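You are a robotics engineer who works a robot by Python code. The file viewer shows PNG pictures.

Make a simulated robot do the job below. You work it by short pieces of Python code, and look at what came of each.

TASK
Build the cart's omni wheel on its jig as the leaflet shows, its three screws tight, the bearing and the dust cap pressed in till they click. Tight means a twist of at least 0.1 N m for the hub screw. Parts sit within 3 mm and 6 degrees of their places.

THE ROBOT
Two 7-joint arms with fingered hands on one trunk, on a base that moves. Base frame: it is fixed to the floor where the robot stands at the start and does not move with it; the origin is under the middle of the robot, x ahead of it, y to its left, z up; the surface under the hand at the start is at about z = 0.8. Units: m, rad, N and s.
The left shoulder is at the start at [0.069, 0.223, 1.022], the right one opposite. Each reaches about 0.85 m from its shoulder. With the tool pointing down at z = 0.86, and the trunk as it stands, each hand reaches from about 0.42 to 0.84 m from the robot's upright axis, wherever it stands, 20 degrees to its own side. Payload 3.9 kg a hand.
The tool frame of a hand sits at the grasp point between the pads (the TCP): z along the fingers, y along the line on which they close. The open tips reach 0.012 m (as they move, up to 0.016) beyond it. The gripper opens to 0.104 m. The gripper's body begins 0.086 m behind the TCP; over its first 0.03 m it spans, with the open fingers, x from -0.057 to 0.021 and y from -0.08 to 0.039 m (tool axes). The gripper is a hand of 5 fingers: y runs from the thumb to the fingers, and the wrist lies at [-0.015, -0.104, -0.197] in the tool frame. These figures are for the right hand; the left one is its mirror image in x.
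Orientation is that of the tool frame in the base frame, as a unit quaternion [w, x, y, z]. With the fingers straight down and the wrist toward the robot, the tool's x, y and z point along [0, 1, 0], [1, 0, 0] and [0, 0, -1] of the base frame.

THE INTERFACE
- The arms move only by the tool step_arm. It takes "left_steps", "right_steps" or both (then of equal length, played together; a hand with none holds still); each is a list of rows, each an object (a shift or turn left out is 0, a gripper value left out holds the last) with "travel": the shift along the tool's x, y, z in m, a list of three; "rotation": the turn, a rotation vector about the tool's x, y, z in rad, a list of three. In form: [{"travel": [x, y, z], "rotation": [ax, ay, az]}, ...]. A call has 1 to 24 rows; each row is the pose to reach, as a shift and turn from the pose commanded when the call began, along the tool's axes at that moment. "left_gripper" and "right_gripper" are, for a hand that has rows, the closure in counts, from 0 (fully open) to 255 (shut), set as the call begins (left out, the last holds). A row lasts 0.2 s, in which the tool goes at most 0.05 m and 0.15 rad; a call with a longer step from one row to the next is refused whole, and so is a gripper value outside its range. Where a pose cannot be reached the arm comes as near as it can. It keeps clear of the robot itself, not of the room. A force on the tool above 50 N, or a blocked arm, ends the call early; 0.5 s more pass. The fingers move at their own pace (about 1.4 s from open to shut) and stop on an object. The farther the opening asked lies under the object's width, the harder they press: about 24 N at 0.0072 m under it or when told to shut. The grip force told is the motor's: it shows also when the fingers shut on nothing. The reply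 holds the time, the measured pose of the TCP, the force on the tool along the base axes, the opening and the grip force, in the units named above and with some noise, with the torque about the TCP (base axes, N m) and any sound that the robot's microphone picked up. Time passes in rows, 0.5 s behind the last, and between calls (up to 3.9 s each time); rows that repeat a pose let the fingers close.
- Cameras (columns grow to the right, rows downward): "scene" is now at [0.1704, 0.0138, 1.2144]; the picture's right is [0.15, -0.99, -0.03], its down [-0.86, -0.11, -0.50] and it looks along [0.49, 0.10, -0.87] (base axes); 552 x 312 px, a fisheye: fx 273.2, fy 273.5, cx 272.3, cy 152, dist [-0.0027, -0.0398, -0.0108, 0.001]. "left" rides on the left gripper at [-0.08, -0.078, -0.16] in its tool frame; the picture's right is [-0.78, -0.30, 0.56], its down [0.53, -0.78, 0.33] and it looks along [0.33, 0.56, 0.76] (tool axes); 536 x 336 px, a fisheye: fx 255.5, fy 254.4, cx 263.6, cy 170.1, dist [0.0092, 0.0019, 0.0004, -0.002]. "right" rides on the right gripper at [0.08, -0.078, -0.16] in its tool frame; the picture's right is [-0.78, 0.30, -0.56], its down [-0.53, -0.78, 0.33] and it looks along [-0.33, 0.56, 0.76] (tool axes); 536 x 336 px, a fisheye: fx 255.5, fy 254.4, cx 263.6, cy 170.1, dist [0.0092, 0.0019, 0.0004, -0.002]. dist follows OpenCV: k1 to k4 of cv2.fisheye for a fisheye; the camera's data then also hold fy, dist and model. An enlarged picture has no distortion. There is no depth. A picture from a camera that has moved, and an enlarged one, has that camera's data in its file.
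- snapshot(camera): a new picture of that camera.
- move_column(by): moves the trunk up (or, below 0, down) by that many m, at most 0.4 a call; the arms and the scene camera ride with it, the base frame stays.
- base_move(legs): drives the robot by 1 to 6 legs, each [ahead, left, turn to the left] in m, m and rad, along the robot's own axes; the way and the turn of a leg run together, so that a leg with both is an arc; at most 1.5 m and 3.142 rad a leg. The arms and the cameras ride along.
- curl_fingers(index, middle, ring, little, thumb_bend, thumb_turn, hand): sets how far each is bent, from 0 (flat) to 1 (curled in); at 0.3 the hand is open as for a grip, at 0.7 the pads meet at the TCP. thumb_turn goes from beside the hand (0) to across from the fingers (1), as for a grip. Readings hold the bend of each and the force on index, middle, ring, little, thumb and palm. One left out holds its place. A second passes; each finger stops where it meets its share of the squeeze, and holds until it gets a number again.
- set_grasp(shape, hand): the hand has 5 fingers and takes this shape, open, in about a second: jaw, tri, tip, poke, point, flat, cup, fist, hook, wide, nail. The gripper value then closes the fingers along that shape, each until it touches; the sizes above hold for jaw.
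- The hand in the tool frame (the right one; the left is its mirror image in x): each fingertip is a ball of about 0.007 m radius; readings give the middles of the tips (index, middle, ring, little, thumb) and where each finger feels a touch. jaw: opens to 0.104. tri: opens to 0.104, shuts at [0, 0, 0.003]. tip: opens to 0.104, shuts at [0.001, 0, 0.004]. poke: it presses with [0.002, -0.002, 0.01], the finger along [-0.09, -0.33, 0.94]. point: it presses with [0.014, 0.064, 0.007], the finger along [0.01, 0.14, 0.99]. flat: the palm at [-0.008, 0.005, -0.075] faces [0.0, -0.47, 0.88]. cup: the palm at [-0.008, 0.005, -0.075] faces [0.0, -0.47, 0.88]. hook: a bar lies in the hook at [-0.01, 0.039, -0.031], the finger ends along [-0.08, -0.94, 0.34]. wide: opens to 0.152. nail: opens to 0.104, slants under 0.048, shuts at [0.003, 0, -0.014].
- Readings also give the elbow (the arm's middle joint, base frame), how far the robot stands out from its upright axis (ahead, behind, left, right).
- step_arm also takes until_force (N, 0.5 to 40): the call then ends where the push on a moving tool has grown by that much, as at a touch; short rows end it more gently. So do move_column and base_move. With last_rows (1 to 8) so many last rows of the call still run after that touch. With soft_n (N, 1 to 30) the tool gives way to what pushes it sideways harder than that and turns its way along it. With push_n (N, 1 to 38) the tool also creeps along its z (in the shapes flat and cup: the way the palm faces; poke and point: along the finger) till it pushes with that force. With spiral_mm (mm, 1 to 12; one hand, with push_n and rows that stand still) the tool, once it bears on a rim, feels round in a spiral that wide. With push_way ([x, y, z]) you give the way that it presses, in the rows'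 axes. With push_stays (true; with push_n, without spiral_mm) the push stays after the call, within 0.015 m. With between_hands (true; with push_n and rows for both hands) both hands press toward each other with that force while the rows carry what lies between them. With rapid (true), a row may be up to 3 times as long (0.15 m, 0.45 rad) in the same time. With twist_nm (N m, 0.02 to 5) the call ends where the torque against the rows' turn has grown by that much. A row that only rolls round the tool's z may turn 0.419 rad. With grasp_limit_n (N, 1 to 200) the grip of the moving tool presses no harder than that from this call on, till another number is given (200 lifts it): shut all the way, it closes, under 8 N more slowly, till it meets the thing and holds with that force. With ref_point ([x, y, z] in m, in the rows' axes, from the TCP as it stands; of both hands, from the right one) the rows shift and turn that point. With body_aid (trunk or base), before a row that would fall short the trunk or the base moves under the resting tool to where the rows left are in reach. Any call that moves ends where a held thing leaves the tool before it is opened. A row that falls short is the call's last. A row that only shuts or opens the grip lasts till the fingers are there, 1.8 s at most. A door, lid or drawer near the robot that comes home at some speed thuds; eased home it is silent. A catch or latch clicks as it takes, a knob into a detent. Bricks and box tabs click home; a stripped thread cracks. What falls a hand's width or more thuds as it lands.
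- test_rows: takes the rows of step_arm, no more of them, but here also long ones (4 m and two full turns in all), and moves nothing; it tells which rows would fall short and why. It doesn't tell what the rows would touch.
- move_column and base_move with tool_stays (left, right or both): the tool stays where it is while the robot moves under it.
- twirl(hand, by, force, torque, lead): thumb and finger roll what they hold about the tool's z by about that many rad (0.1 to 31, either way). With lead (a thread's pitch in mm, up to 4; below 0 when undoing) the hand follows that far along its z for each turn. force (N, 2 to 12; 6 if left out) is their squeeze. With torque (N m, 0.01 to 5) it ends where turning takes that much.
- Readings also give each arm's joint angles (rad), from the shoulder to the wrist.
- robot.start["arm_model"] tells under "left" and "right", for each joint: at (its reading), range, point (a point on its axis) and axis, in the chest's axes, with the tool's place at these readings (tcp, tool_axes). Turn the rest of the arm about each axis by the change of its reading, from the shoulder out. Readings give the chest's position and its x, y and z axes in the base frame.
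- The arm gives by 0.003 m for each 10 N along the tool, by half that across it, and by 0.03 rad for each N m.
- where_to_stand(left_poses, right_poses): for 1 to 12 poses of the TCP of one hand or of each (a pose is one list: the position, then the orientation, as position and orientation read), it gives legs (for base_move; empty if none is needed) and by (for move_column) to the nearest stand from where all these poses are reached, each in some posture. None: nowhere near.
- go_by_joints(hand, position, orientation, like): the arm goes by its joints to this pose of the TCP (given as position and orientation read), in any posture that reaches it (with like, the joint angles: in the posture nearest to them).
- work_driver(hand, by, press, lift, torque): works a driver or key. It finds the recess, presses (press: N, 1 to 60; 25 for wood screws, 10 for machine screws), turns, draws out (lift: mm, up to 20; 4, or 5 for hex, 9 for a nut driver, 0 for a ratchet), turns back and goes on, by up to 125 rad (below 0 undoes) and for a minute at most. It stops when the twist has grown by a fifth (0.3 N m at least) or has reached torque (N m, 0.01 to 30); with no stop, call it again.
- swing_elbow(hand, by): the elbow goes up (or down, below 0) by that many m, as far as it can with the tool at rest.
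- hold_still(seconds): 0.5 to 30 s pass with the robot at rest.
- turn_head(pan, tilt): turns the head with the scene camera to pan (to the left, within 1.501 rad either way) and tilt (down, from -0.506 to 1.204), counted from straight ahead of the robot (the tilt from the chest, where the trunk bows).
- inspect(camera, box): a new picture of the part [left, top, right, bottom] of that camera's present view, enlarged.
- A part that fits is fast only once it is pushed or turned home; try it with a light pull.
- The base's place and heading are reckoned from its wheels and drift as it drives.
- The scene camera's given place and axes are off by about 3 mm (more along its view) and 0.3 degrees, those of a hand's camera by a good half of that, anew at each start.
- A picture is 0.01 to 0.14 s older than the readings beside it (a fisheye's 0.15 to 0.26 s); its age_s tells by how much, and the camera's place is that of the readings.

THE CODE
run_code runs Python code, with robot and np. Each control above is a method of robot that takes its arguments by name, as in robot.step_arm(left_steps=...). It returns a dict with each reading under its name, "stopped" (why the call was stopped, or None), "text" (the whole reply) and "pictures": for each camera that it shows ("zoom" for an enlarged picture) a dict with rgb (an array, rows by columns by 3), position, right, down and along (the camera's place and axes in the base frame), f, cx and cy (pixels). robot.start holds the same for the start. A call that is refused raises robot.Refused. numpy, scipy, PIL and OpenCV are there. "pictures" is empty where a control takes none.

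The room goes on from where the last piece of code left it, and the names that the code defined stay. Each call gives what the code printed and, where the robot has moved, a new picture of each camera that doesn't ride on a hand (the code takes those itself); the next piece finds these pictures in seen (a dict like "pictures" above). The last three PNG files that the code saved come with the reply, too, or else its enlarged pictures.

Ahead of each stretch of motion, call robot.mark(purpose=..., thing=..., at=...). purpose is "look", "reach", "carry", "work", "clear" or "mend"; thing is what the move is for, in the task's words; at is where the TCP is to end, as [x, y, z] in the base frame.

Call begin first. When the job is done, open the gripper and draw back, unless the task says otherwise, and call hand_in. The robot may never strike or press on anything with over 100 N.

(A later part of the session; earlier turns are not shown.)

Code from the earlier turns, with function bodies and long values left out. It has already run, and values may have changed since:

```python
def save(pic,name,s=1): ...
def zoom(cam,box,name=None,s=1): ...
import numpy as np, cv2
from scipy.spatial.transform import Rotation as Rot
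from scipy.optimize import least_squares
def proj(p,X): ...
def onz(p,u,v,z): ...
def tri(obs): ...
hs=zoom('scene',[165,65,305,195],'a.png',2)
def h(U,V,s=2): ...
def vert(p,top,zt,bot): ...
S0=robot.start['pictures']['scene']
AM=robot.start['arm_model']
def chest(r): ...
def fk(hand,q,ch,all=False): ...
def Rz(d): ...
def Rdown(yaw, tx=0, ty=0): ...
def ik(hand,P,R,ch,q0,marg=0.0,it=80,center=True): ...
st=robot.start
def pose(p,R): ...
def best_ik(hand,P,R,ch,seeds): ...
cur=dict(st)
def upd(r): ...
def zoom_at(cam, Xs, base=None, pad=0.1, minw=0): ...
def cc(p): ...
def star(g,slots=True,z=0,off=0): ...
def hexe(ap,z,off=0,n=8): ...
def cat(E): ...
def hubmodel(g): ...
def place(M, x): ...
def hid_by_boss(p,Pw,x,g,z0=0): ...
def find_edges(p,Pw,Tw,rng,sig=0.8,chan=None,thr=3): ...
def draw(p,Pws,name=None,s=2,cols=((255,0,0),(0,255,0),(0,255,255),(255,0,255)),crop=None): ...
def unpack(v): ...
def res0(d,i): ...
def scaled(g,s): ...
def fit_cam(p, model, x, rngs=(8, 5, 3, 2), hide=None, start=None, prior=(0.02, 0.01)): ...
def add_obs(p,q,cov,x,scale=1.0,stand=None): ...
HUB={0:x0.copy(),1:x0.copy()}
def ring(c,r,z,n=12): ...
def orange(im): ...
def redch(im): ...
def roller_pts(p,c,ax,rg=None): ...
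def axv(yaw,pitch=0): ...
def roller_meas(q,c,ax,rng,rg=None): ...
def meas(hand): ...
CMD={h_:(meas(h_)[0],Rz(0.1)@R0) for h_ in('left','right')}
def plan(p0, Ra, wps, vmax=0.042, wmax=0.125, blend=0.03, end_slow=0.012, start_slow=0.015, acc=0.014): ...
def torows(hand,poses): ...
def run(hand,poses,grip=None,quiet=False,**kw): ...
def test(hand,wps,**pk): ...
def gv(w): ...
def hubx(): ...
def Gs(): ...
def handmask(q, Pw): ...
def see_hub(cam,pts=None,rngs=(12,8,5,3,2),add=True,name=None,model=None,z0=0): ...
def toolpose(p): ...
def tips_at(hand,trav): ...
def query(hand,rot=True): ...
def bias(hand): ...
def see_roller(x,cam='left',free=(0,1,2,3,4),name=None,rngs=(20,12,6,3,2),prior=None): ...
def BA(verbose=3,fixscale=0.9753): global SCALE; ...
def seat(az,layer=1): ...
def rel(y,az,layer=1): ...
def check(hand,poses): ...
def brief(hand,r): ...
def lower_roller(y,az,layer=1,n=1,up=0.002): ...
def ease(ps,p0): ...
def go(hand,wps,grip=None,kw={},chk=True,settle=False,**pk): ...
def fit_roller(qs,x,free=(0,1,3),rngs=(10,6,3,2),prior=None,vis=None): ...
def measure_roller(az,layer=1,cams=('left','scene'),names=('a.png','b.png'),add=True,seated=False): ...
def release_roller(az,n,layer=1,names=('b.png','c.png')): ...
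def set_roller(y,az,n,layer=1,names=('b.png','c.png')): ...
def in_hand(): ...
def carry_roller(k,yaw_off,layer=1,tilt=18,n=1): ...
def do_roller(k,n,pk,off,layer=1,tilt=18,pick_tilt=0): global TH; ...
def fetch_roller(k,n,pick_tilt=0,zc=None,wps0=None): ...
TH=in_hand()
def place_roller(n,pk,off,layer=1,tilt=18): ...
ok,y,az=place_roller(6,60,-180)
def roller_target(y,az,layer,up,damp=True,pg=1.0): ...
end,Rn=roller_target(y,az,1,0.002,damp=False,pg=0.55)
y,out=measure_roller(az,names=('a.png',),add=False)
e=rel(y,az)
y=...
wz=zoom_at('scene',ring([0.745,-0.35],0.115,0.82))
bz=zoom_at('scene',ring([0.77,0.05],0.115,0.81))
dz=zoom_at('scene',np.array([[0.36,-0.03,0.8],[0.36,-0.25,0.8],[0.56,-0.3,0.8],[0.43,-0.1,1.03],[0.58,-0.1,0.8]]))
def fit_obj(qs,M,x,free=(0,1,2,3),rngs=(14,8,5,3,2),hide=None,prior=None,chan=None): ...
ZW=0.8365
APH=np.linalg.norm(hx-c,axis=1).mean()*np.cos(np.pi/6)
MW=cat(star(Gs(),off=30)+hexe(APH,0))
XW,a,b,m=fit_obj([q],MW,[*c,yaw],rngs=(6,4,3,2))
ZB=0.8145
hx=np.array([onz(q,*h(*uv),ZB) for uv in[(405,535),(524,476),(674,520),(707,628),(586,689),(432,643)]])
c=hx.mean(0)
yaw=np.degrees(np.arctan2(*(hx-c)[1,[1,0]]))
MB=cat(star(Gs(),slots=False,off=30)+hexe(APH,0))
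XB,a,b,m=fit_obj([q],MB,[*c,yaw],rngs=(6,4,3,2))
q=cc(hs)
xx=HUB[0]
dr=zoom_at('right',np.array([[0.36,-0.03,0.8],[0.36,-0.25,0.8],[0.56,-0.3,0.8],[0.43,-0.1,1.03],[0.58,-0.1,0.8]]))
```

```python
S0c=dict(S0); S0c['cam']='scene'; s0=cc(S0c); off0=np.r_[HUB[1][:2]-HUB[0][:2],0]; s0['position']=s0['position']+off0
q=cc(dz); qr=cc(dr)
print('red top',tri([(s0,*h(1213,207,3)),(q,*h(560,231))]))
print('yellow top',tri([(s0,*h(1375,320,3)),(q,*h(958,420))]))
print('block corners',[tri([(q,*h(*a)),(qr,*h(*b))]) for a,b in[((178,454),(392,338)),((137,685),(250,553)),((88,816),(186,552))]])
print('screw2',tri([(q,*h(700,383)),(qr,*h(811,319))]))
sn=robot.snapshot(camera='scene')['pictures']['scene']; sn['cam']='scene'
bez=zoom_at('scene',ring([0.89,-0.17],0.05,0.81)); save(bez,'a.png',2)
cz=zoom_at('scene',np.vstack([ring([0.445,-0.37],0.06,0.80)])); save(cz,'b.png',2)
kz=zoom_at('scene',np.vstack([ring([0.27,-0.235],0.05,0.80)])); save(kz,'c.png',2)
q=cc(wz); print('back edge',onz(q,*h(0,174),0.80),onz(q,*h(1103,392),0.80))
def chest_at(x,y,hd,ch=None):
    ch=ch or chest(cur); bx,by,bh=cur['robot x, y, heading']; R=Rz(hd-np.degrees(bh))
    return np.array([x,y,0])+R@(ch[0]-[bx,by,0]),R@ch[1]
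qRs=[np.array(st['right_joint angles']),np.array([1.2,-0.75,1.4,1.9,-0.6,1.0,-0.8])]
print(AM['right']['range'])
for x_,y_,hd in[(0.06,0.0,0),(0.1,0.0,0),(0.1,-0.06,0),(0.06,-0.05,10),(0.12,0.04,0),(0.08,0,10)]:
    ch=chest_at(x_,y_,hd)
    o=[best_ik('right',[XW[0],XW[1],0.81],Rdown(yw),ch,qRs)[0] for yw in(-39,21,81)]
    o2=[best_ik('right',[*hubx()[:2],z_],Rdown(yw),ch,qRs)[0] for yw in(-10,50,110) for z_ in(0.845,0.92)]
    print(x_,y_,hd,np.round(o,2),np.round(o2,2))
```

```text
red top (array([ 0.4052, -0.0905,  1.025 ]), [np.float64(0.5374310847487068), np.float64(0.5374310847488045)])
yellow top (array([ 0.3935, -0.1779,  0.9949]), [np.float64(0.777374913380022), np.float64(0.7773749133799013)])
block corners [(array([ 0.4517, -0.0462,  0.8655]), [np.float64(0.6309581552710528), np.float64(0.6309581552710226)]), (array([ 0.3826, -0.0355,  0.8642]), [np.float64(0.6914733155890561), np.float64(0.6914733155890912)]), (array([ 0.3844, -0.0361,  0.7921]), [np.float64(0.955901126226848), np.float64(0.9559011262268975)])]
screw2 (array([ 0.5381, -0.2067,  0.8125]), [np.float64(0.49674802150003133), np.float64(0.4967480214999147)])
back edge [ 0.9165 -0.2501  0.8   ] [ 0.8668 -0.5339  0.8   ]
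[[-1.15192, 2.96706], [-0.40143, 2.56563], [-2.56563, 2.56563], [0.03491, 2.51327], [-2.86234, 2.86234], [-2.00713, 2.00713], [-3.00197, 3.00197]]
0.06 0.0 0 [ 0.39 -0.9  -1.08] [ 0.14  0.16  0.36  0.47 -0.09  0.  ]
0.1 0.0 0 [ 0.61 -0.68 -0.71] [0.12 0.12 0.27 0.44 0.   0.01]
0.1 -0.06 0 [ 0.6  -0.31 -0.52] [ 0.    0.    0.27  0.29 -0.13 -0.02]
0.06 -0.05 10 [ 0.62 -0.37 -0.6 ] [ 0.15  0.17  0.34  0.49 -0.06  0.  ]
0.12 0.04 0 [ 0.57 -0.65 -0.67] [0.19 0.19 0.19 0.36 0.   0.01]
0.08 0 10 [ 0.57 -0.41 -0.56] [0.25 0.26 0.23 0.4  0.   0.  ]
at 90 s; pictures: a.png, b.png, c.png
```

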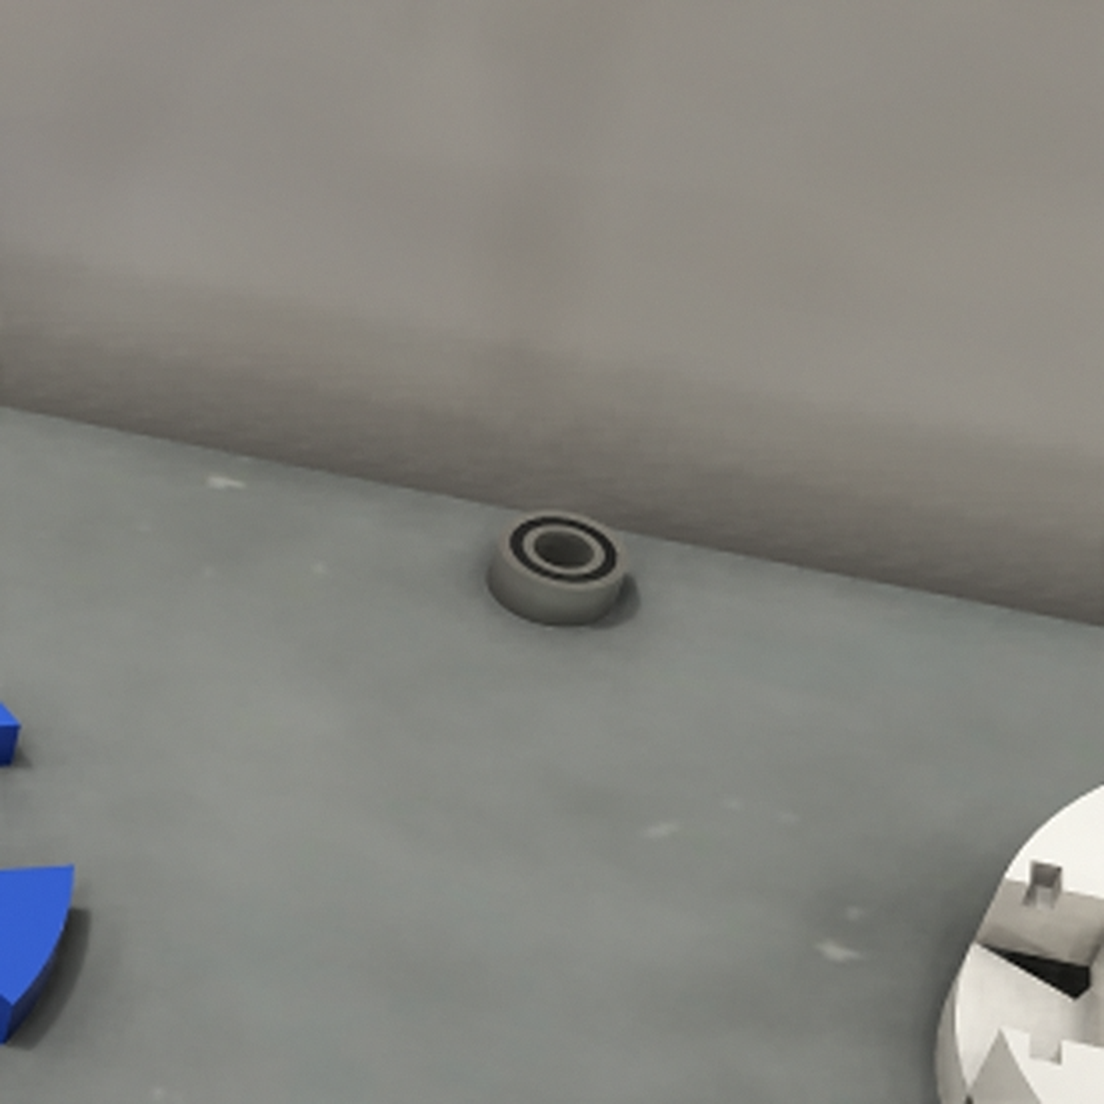

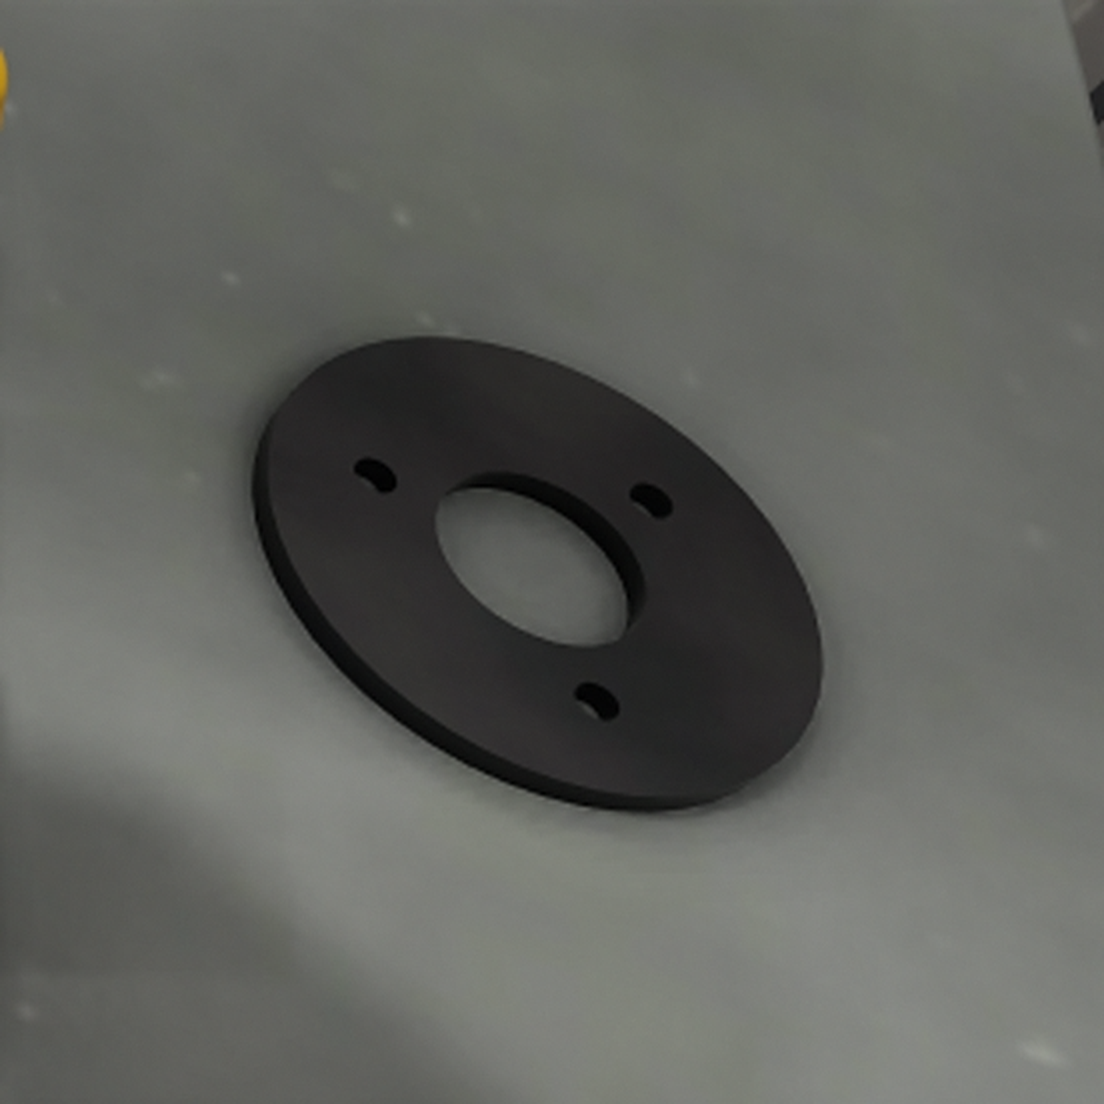

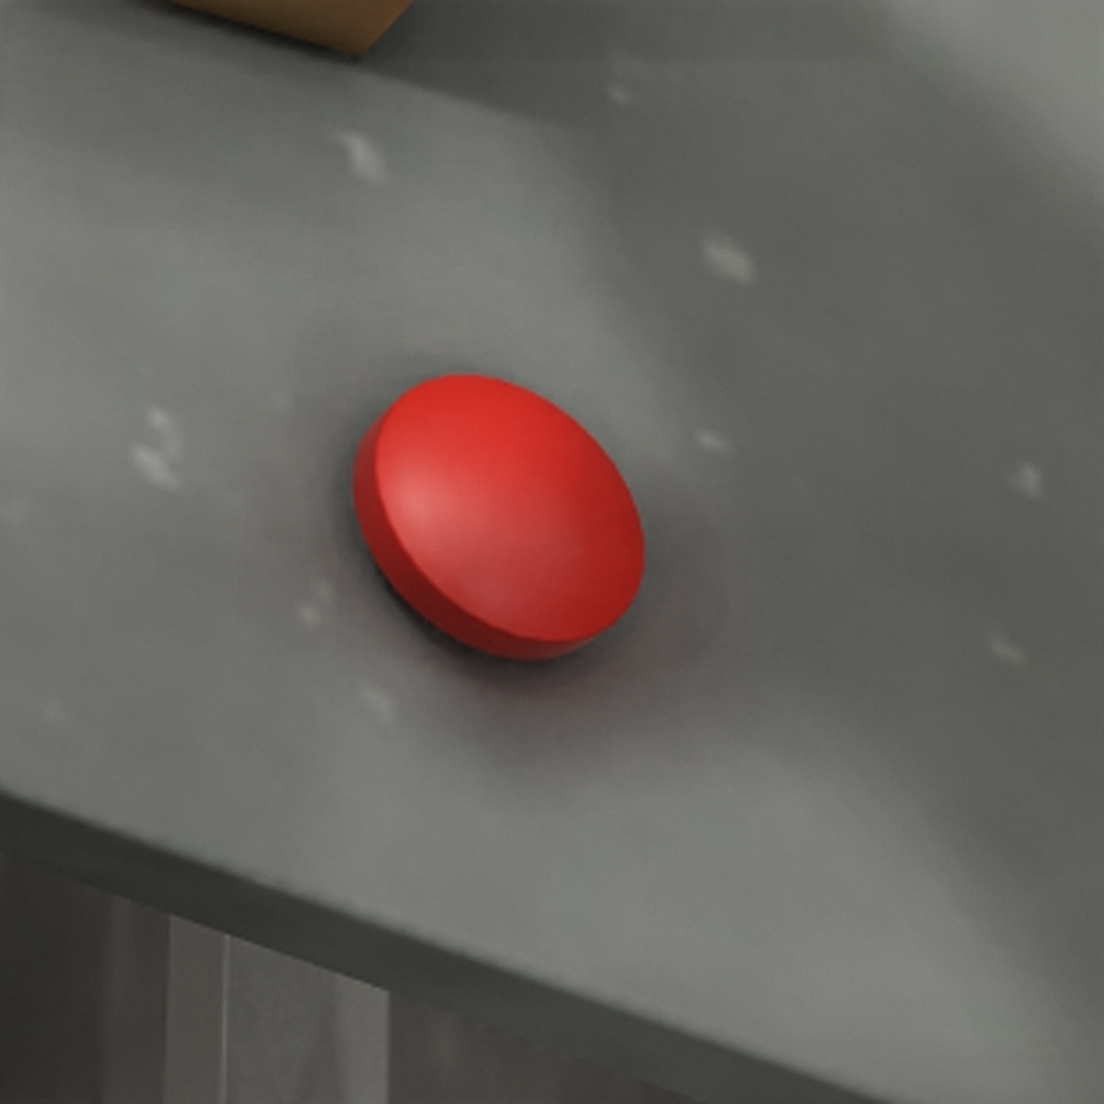

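```python
qRs=[np.array(cur['right_joint angles']),np.array([1.2,0.75,-1.4,1.9,-0.6,1.0,-0.8]),np.array([1.1,0.4,-1.3,1.0,-0.8,1.1,-0.5])]
DRV=[(np.array([0.405,-0.0905,0.86]),np.array([0.405,-0.0905,1.025]),0.03),(np.array([0.3935,-0.178,0.86]),np.array([0.3935,-0.178,0.995]),0.02)]
def segdist(a,b,c,d):
    A=a+np.linspace(0,1,15)[:,None]*(b-a); B=c+np.linspace(0,1,15)[:,None]*(d-c); return np.linalg.norm(A[:,None]-B[None],axis=2).min()
def clear(hand,q,ch):
    P,T,pts,ax=fk(hand,q,ch,True); s=1 if hand=='right' else -1
    parts=[(pts[3],pts[5],0.05),(pts[5],pts[6],0.045),(pts[6],P+T@[-0.015*s,-0.02,-0.08],0.05),(P+T@[0.08*s,-0.078,-0.16],P+T@[0.04*s,-0.09,-0.17],0.03)]
    return min(segdist(a,b,c,d)-r-r2 for a,b,r in parts for c,d,r2 in DRV)
for x_,y_,hd in[(0.06,0.0,0),(0.08,0.03,0),(0.1,0.0,0),(0.1,-0.06,0),(0.06,-0.05,10),(0.12,0.04,0),(0.08,0,10)]:
    ch=chest_at(x_,y_,hd)
    o=[best_ik('right',[XW[0],XW[1],0.81],Rdown(yw),ch,qRs) for yw in(-39,21,81)]
    o2=[best_ik('right',[*hubx()[:2],z_],Rdown(yw),ch,qRs) for yw in(-10,50,110) for z_ in(0.845,0.92)]
    print(x_,y_,hd,np.round([a[0] for a in o],2),np.round([a[0] for a in o2],2),'clear',np.round([clear('right',a[1],ch) for a in o+o2],2))
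print(o,o2)
r=robot.where_to_stand(right_poses=[pose([XW[0],XW[1],0.81],Rdown(21)),pose([*hubx()[:2],0.845],Rdown(50)),pose([*hubx()[:2],0.92],Rdown(50))]); print(r['text'])
```

```text
0.06 0.0 0 [ 0.39 -0.17 -1.  ] [0.14 0.16 0.51 0.51 0.42 0.44] clear [ 0.1   0.1   0.13  0.04  0.1  -0.02  0.03 -0.01  0.06]
0.08 0.03 0 [ 0.62 -0.02 -0.97] [0.2  0.21 0.6  0.6  0.52 0.53] clear [ 0.11  0.1   0.15  0.05  0.1  -0.03  0.03 -0.    0.07]
0.1 0.0 0 [ 0.61  0.51 -0.71] [0.12 0.12 0.52 0.51 0.44 0.44] clear [ 0.14  0.18  0.16  0.03  0.1  -0.04  0.02  0.01  0.08]
0.1 -0.06 0 [ 0.6   0.25 -0.54] [0.   0.   0.33 0.33 0.28 0.28] clear [ 0.15  0.21  0.15  0.01  0.06 -0.04  0.02 -0.01  0.07]
0.06 -0.05 10 [ 0.62 -0.36 -0.57] [0.15 0.17 0.52 0.54 0.46 0.48] clear [ 0.15  0.2   0.14  0.04  0.1  -0.04  0.03  0.01  0.07]
0.12 0.04 0 [ 0.58  0.6  -0.67] [0.19 0.19 0.64 0.51 0.56 0.49] clear [ 0.14  0.17  0.15  0.05  0.11 -0.04  0.02  0.02  0.09]
0.08 0 10 [ 0.57 -0.41 -0.54] [0.25 0.26 0.67 0.61 0.6  0.5 ] clear [ 0.15  0.2   0.12  0.05  0.11 -0.04  0.02  0.02  0.09]
[(np.float64(0.5744921596796755), array([ 1.2523,  0.7381, -1.868 ,  1.0032, -2.2878,  0.8763, -1.5276])), (np.float64(-0.40587601965721726), array([ 1.2199,  0.9378, -1.8116,  1.0488, -1.6916,  0.3398, -3.002 ])), (np.float64(-0.5429143682244593), array([ 1.1445,  0.5116, -1.8002,  0.0349, -0.4427,  1.3495,  1.1797]))] [(np.float64(0.2536360030876713), array([ 1.3673, -0.1478, -2.0643,  1.5794, -2.3194,  1.533 , -0.8331])), (np.float64(0.2610650617667254), array([ 1.5753, -0.1404, -2.0077,  1.7102, -2.1378,  1.5626, -0.8162])), (np.float64(0.6722284463229145), array([ 0.9884,  0.2708, -1.6109,  1.7709,  0.4518, -1.0923,  0.9817])), (np.float64(0.6104129821309408), array([ 1.2194,  0.2772, -1.6514,  1.9029,  0.6299, -1.169 ,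  1.0799])), (np.float64(0.5974567569134281), array([ 1.3572,  0.2056, -1.9589,  1.4559, -1.2868,  0.5712,  2.4045])), (np.float64(0.5002277645737818), array([ 1.6175,  0.2003, -2.0654,  1.5886, -1.0676,  0.5217,  2.4231]))]
legs: [[0.15, -0.075, 0.0]]
by: -0.2
at 90 s; pictures: scene
```

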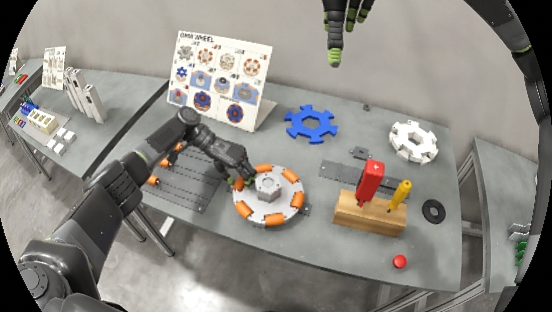

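```python
Lp=robot.snapshot(camera='left')['pictures']['left']; save(Lp,'a.png',2)
Rp_=robot.snapshot(camera='right')['pictures']['right']; Rp_['cam']='right'
zb=zoom('right',[20,230,190,336],'b.png',2)
print(cur['stands out'],cur['chest position'])
```

```text
[0.602, 0.319, 0.42, 0.376] [-0.0773, 0.0612, 1.253]
at 90 s; pictures: a.png, b.png
```

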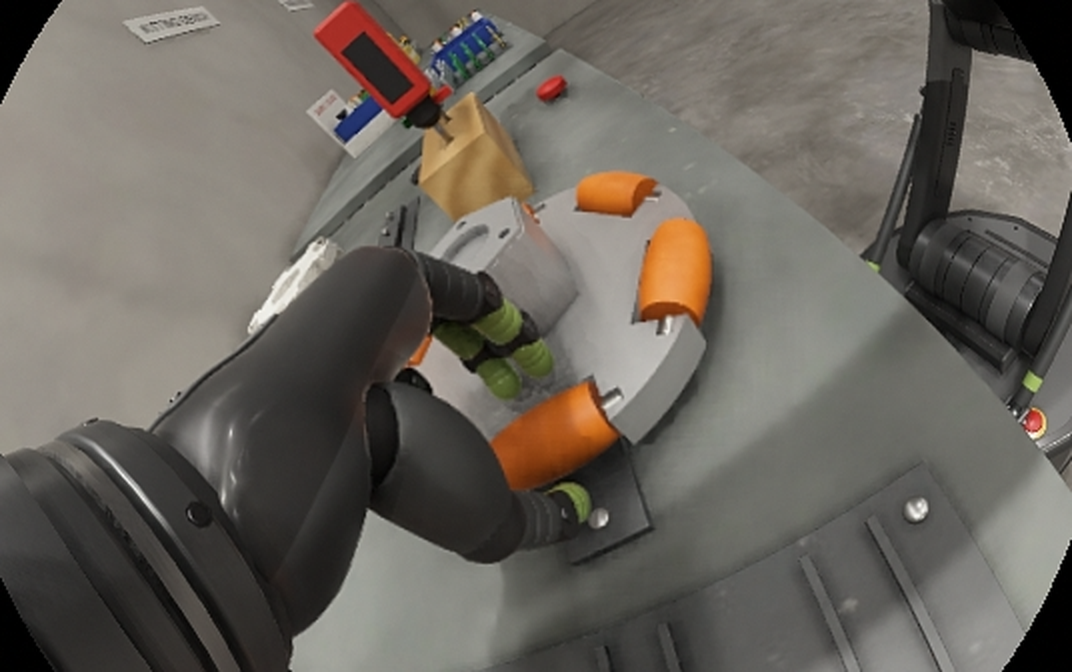

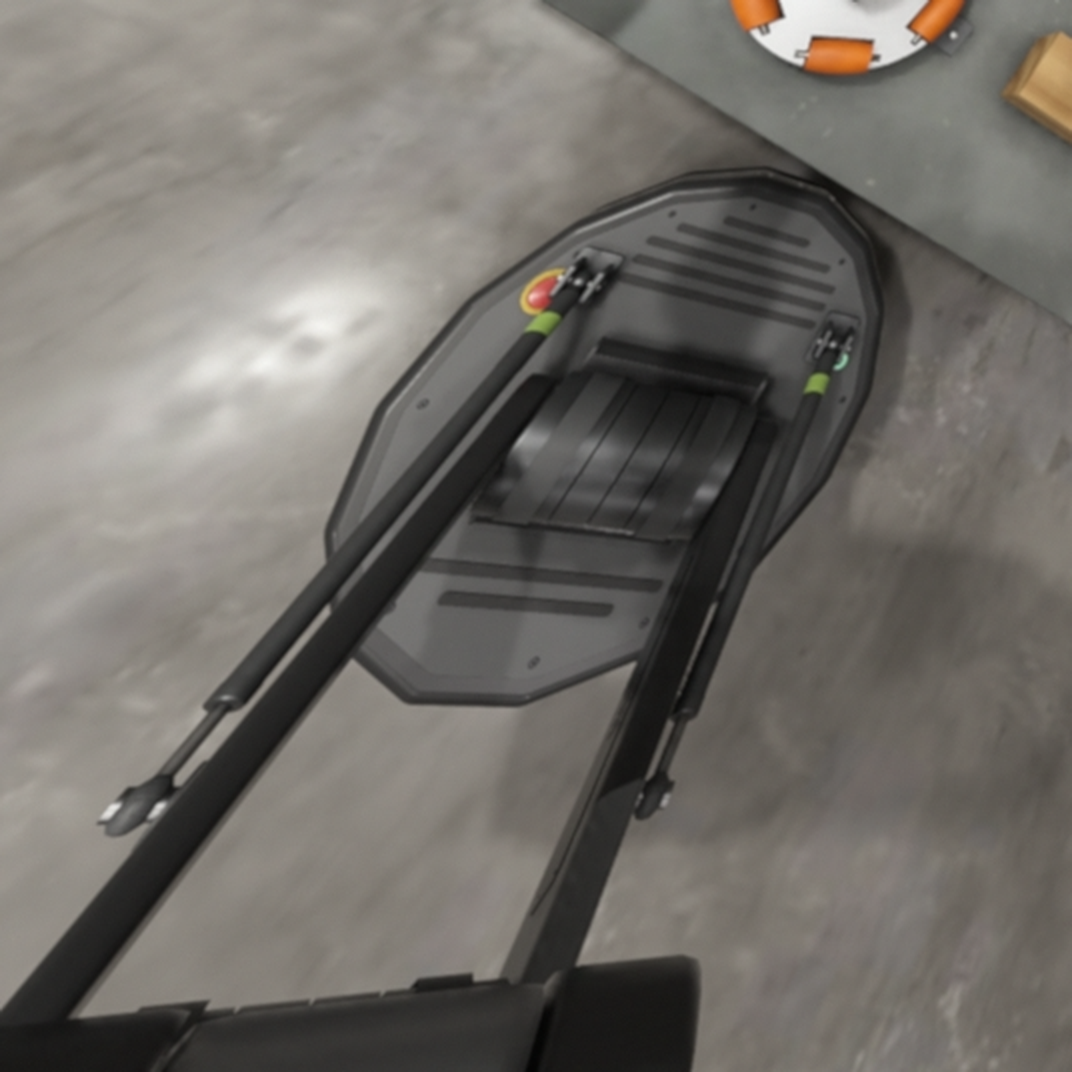

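```python
zb['cam']='right'; Lp['cam']='left'
for z_ in(1.0,0.9,0.8,0.7): print(z_,onz(cc(zb),*h(620,962),z_),onz(cc(zb),*h(300,1005),z_))
print('drum',tri([(cc(zb),*h(620,962)),(cc(Lp),*h(950,25))]))
print('edge',onz(cc(zb),*h(540,0),0.8),onz(cc(zb),*h(1071,325),0.8))
print('base front',onz(cc(zb),*h(800,175),0.25))
capz=zoom('left',[255,25,295,65],'a.png',2); capz['cam']='left'
drz=zoom('left',[150,0,240,90],'b.png',2); drz['cam']='left'
```

```text
1.0 [ 0.0138 -0.0058  1.    ] [0.0122 0.0927 1.    ]
0.9 [-0.0498 -0.0342  0.9   ] [-0.0519  0.0855  0.9   ]
0.8 [-0.1135 -0.0626  0.8   ] [-0.1159  0.0784  0.8   ]
0.7 [-0.1772 -0.091   0.7   ] [-0.1799  0.0713  0.7   ]
drum (array([-0.2568, -0.095 ,  0.6077]), [np.float64(29.82478997765147), np.float64(29.82478997765147)])
edge [0.3154 0.3258 0.8   ] [ 0.2205 -0.2041  0.8   ]
base front [0.2271 0.0642 0.25  ]
at 90 s; pictures: a.png, b.png
```

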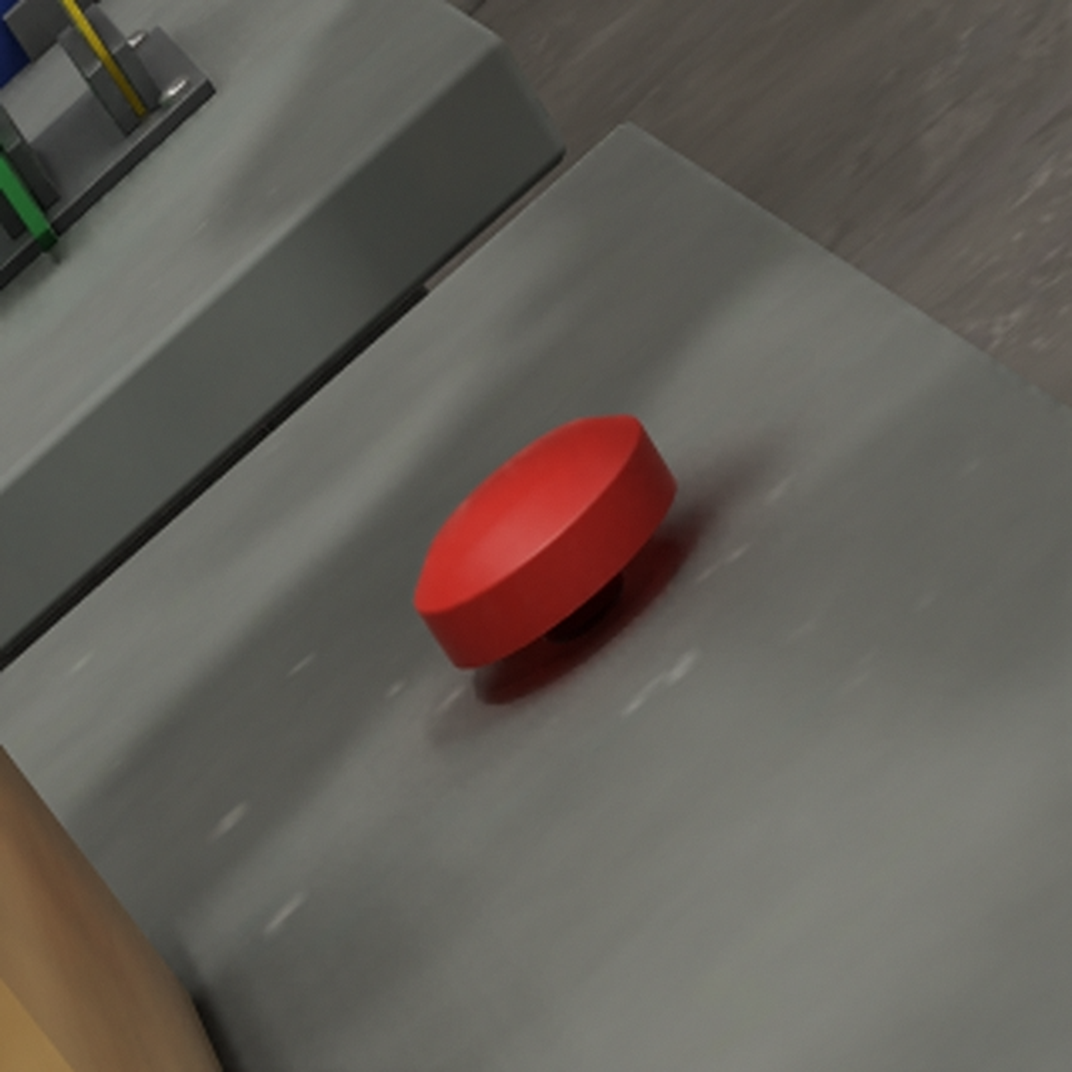

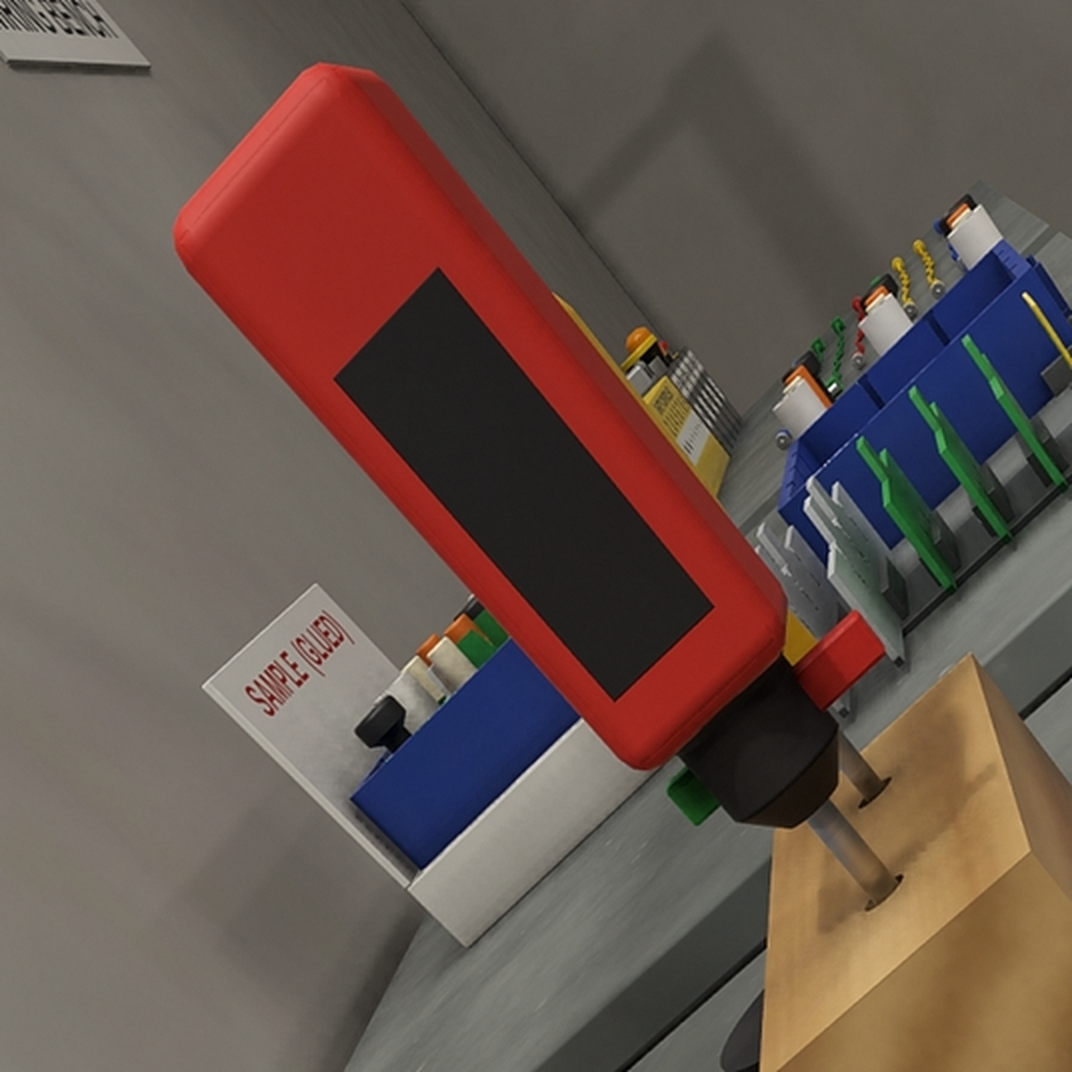

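```python
p0,Ra=CMD['left']
robot.mark(purpose='clear',thing='roller 6',at=[0.42,0.47,1.0])
r=go('left',[(p0-0.035*Ra[:,2],Ra,0.015),([0.42,0.47,1.0],Rdown(-70))],start_slow=0.01)
robot.mark(purpose='reach',thing='white middle plate',at=[float(XW[0]),float(XW[1]),0.81])
r=upd(robot.base_move(legs=[[0.138,-0.11,0.0]])); print(r['stopped'],cur['robot x, y, heading'],cur['chest position'])
r=upd(robot.set_grasp(shape='wide',hand='right')); print(cur['right_fingertips'],cur['right_bend'],cur['right_grip_width'])
CMD['left']=query('left'); CMD['right']=query('right'); print(CMD)
STAND=2; HUB[2]=HUB[1].copy()
for cam in('scene','right','left'): see_hub(cam)
BA(verbose=0)
save(robot.snapshot(camera='right')['pictures']['right'],'a.png',2)
zz=zoom_at('scene',ring(CMD['right'][0],0.12,1.3)); save(zz,'b.png',2)
```

```text
left t 93.5 pos [0.4222 0.4704 1.0006] err [2.2 0.4 0.6] [-1.  4. -1.] F [-0.1, -0.4, -0.2] w 0.0428 ff [0.1, 0.0, 0.1, 0.1, 0.0, 0.0] 
None [0.0861, -0.0499, -0.001] [0.0596, -0.0456, 1.2539]
[[0.0057, 0.0823, -0.0127], [-0.0109, 0.0815, -0.0124], [-0.0275, 0.0788, -0.0127], [-0.0434, 0.0716, -0.0317], [0.0003, -0.0829, -0.0142]] [0.14, 0.17, 0.16, 0.07, 0.0, 1.0] 0.1496
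{'left': (array([0.5611, 0.361 , 1.0001]), array([[ 0.9409,  0.3386, -0.0017],
       [ 0.3386, -0.9409,  0.0026],
       [-0.0007, -0.003 , -1.    ]])), 'right': (array([ 0.5229, -0.0641,  1.3042]), array([[ 0.0031,  1.    , -0.003 ],
       [ 1.    , -0.0031, -0.0022],
       [-0.0022, -0.003 , -1.    ]]))}
scene hub fit 265 274 0.06 shift mm [-0.42 -1.53 -0.27] rot mrad [ 0.1  0.3 -1.9]
right hub fit 240 255 0.19 shift mm [-0.48 -1.52  1.18] rot mrad [ 0.8 -1.5 -0. ]
left hub fit 218 229 0.06 shift mm [-0.91 -1.7  -0.24] rot mrad [-1.  -0.9 -1.8]
hub [ 0.4332  0.149   0.834  19.7047] sd [0.7 0.7 0.7]
at 97 s; pictures: scene, a.png, b.png
```

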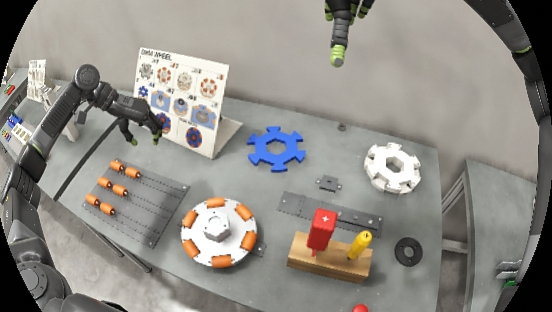

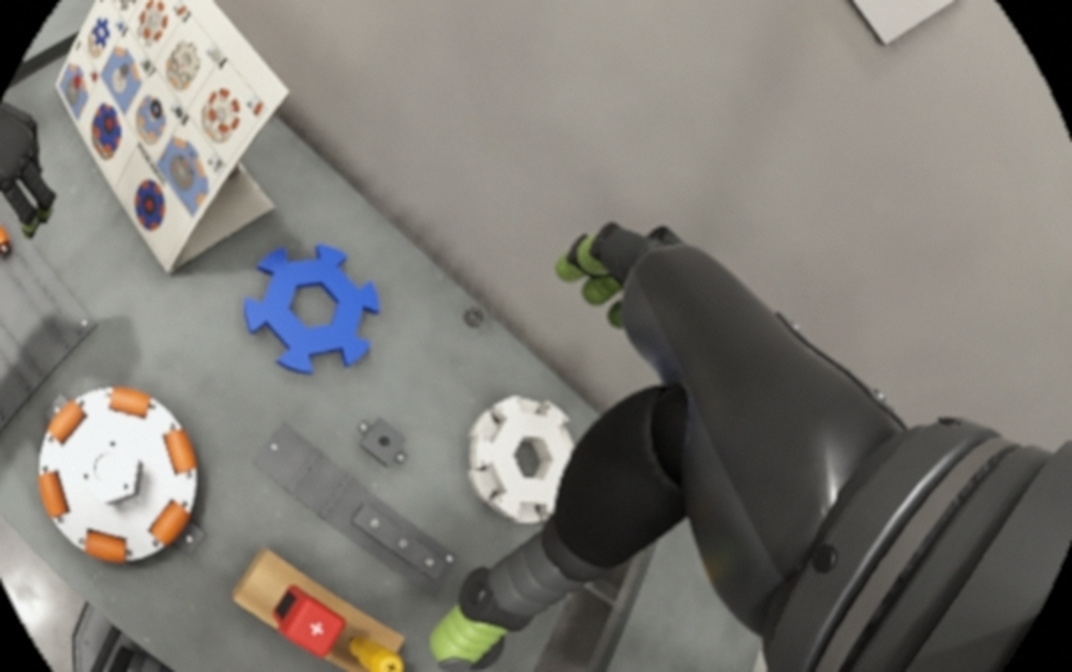

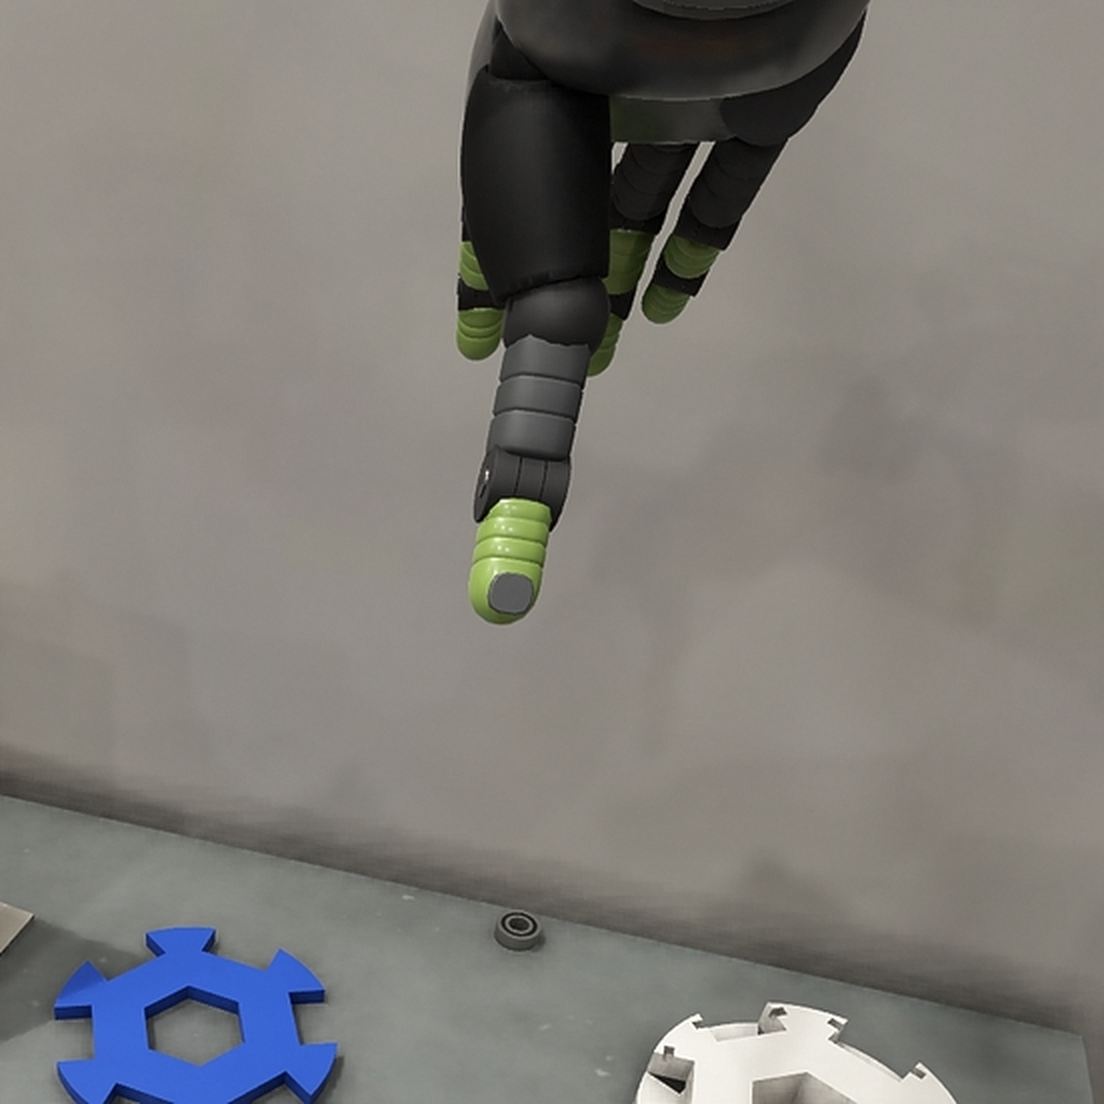

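```python
r=upd(robot.curl_fingers(ring=0.0,little=0.0,hand='right')); print(cur['right_fingertips'],cur['right_bend'],cur['right_shape'])
ws=zoom_at('scene',ring(XW,0.11,0.82)); wr=zoom_at('right',ring(XW,0.11,0.82))
MW=cat(star(Gs(),off=30)+hexe(0.0325,0))
for qq in([cc(ws)],[cc(wr)],[cc(ws),cc(wr)]): print(fit_obj(qq,MW,XW,rngs=(12,8,5,3,2)))
XW=fit_obj([cc(ws),cc(wr)],MW,XW,rngs=(12,8,5,3,2))[0]
def track(hand,poses,ch=None,q=None):
    ch=ch or chest(cur); q=np.array(cur[hand+'_joint angles']) if q is None else q; out=[]
    for P,R in poses:
        q,e,m=ik(hand,np.array(P),R,ch,q,marg=0.05,it=12,center=False); out.append((q,e,m,clear(hand,q,ch),fk(hand,q,ch,True)[2][3]))
    return out
for yw in(-39.2,20.8):
    wps=[([XW[0],XW[1],0.93],Rdown(yw),0.06),([XW[0],XW[1],0.812],Rdown(yw))]
    test('right',wps)
    o=track('right',plan(*CMD['right'],wps)); print(yw,np.round(o[-1][0],2),'err',max(a[1] for a in o),'clear',min(a[3] for a in o),o[-1][4])
```

```text
[[0.0071, 0.0832, -0.0143], [-0.0114, 0.0823, -0.0128], [-0.0329, 0.1002, -0.026], [-0.0534, 0.0775, -0.0373], [-0.0002, -0.0845, -0.0147]] [0.14, 0.16, 0.0, 0.0, 0.0, 1.0] fingers
(array([ 0.7276, -0.3413,  0.8334, -9.2559]), 384, 384, 0.08)
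(array([ 0.7255, -0.341 ,  0.8348, -9.2342]), 304, 308, 0.11)
(array([ 0.7252, -0.3403,  0.8359, -9.2133]), 563, 692, 0.36)
17 rows: every row is in reach
right fingertips at the last pose, as now bent (base frame): [[0.793, -0.388, 0.826], [0.782, -0.401, 0.825], [0.781, -0.429, 0.838], [0.751, -0.43, 0.849], [0.66, -0.287, 0.827]]
-39.2 [ 1.2   0.42 -1.71  0.84 -2.37  0.96 -1.63] err 3.8147324839813133e-16 clear 0.14105649847184878 [ 0.3807 -0.3873  1.14  ]
17 rows: right hand would fall short: row 13, 14, 15, 16, 17 (row 13: joint 7 at its end (1 is at the shoulder); short by 0.014 m and 0.017 rad; another posture of the arm reaches the last pose; with body_aid the robot looks for a place from which the rows are in reach)
right fingertips at the last pose, as now bent (base frame): [[0.8, -0.305, 0.826], [0.806, -0.321, 0.825], [0.83, -0.335, 0.838], [0.816, -0.362, 0.849], [0.646, -0.37, 0.827]]
20.8 [ 1.25  0.64 -1.81  0.96 -1.75  0.39 -2.95] err 0.033360935540773996 clear 0.1917430369005418 [ 0.3547 -0.4505  1.1623]
at 98 s; pictures: scene, 393_zoom.png, 395_zoom.png
```

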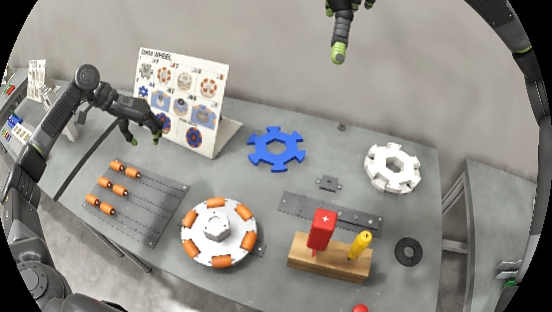

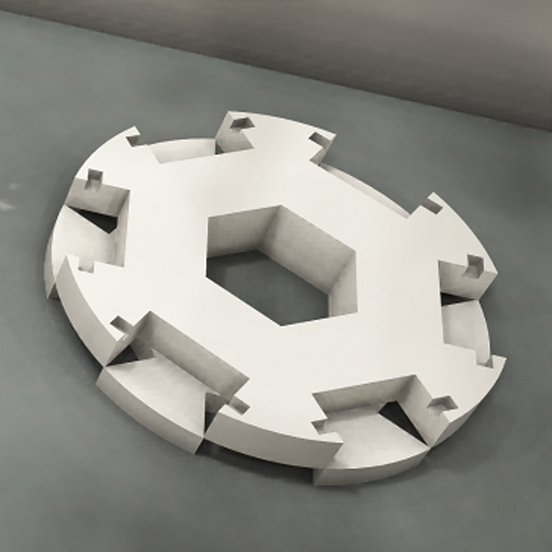

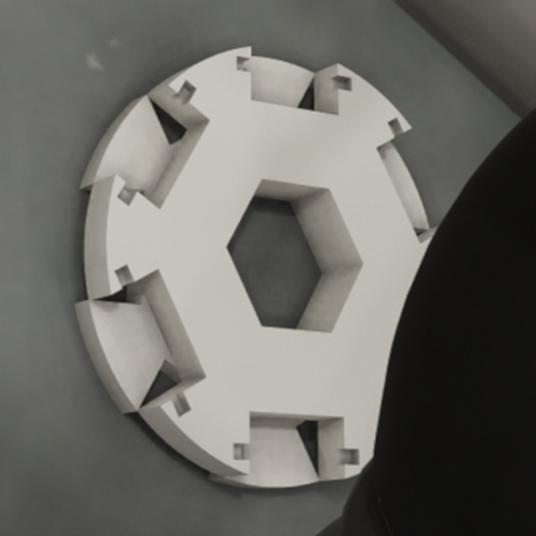

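```python
XW=np.array([0.7268,-0.3412,0.8335,-9.25]); YW=XW[3]-30
robot.mark(purpose='reach',thing='white middle plate',at=[float(XW[0]),float(XW[1]),0.818])
r=go('right',[([XW[0],XW[1],0.95],Rdown(YW),0.08),([XW[0],XW[1],0.848],Rdown(YW))],settle=True)
print(cur['right_joint angles'],cur['right_elbow'])
def darkmask(q,Pw,thr=60):
    uv=np.round(proj(q,Pw)).astype(int); H,W=q['rgb'].shape[:2]
    if '_d' not in q:
        im=q['rgb'].astype(int); m=((im[...,1]-im[...,2])>35)|(im.max(2)<thr)
        m=cv2.morphologyEx(m.astype(np.uint8),cv2.MORPH_OPEN,np.ones((9,9),np.uint8))
        q['_d']=cv2.dilate(m,np.ones((7,7),np.uint8))>0
    return q['_d'][np.clip(uv[:,1],0,H-1),np.clip(uv[:,0],0,W-1)]
def see_plate(cam,M,x,name=None,free=(0,1,2,3),q_pose=None,rngs=(12,8,5,3,2),**k):
    p=zoom_at(cam,ring(x,0.1,x[2]),pad=0.03); q=cc(p)
    if q_pose is not None:
        for k_ in('position','right','down','along'): q[k_]=q_pose[k_]
    y,a,b,m=fit_obj([q],M,x,free=free,rngs=rngs,hide=lambda q,P:darkmask(q,P,45),**k); print(cam,'plate',y,a,b,m)
    if name: draw(q,[place(M,y)[0]],name)
    return y,q
y,q=see_plate('right',MW,XW,'a.png'); y2,q2=see_plate('scene',MW,XW,'b.png')
P_,R_=meas('right'); print('in tool',R_.T@(y[:3]-P_), R_.T@(q['position']-P_))
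save(robot.snapshot(camera='right')['pictures']['right'],'c.png',2)
```

```text
right t 102.7 pos [ 0.7258 -0.3418  0.8472] err [-1.  -0.6 -0.8] [-3.  1.  3.] F [-0.1, -0.6, 0.0] w 0.1515 ff [0.0, 0.0, 0.0, 0.1, 0.0, 0.0] 
[1.285, 0.485, -1.758, 0.967, -2.325, 1.025, -1.604] [0.3812, -0.4088, 1.1637]
right plate [ 0.7273 -0.3406  0.8322 -9.2253] 281 291 0.15
scene plate [ 0.7273 -0.3412  0.8337 -9.2535] 323 350 0.14
in tool [0.0019 0.0004 0.015 ] [ 0.0786 -0.0788 -0.1597]
at 103 s; pictures: scene, a.png, b.png, c.png
```

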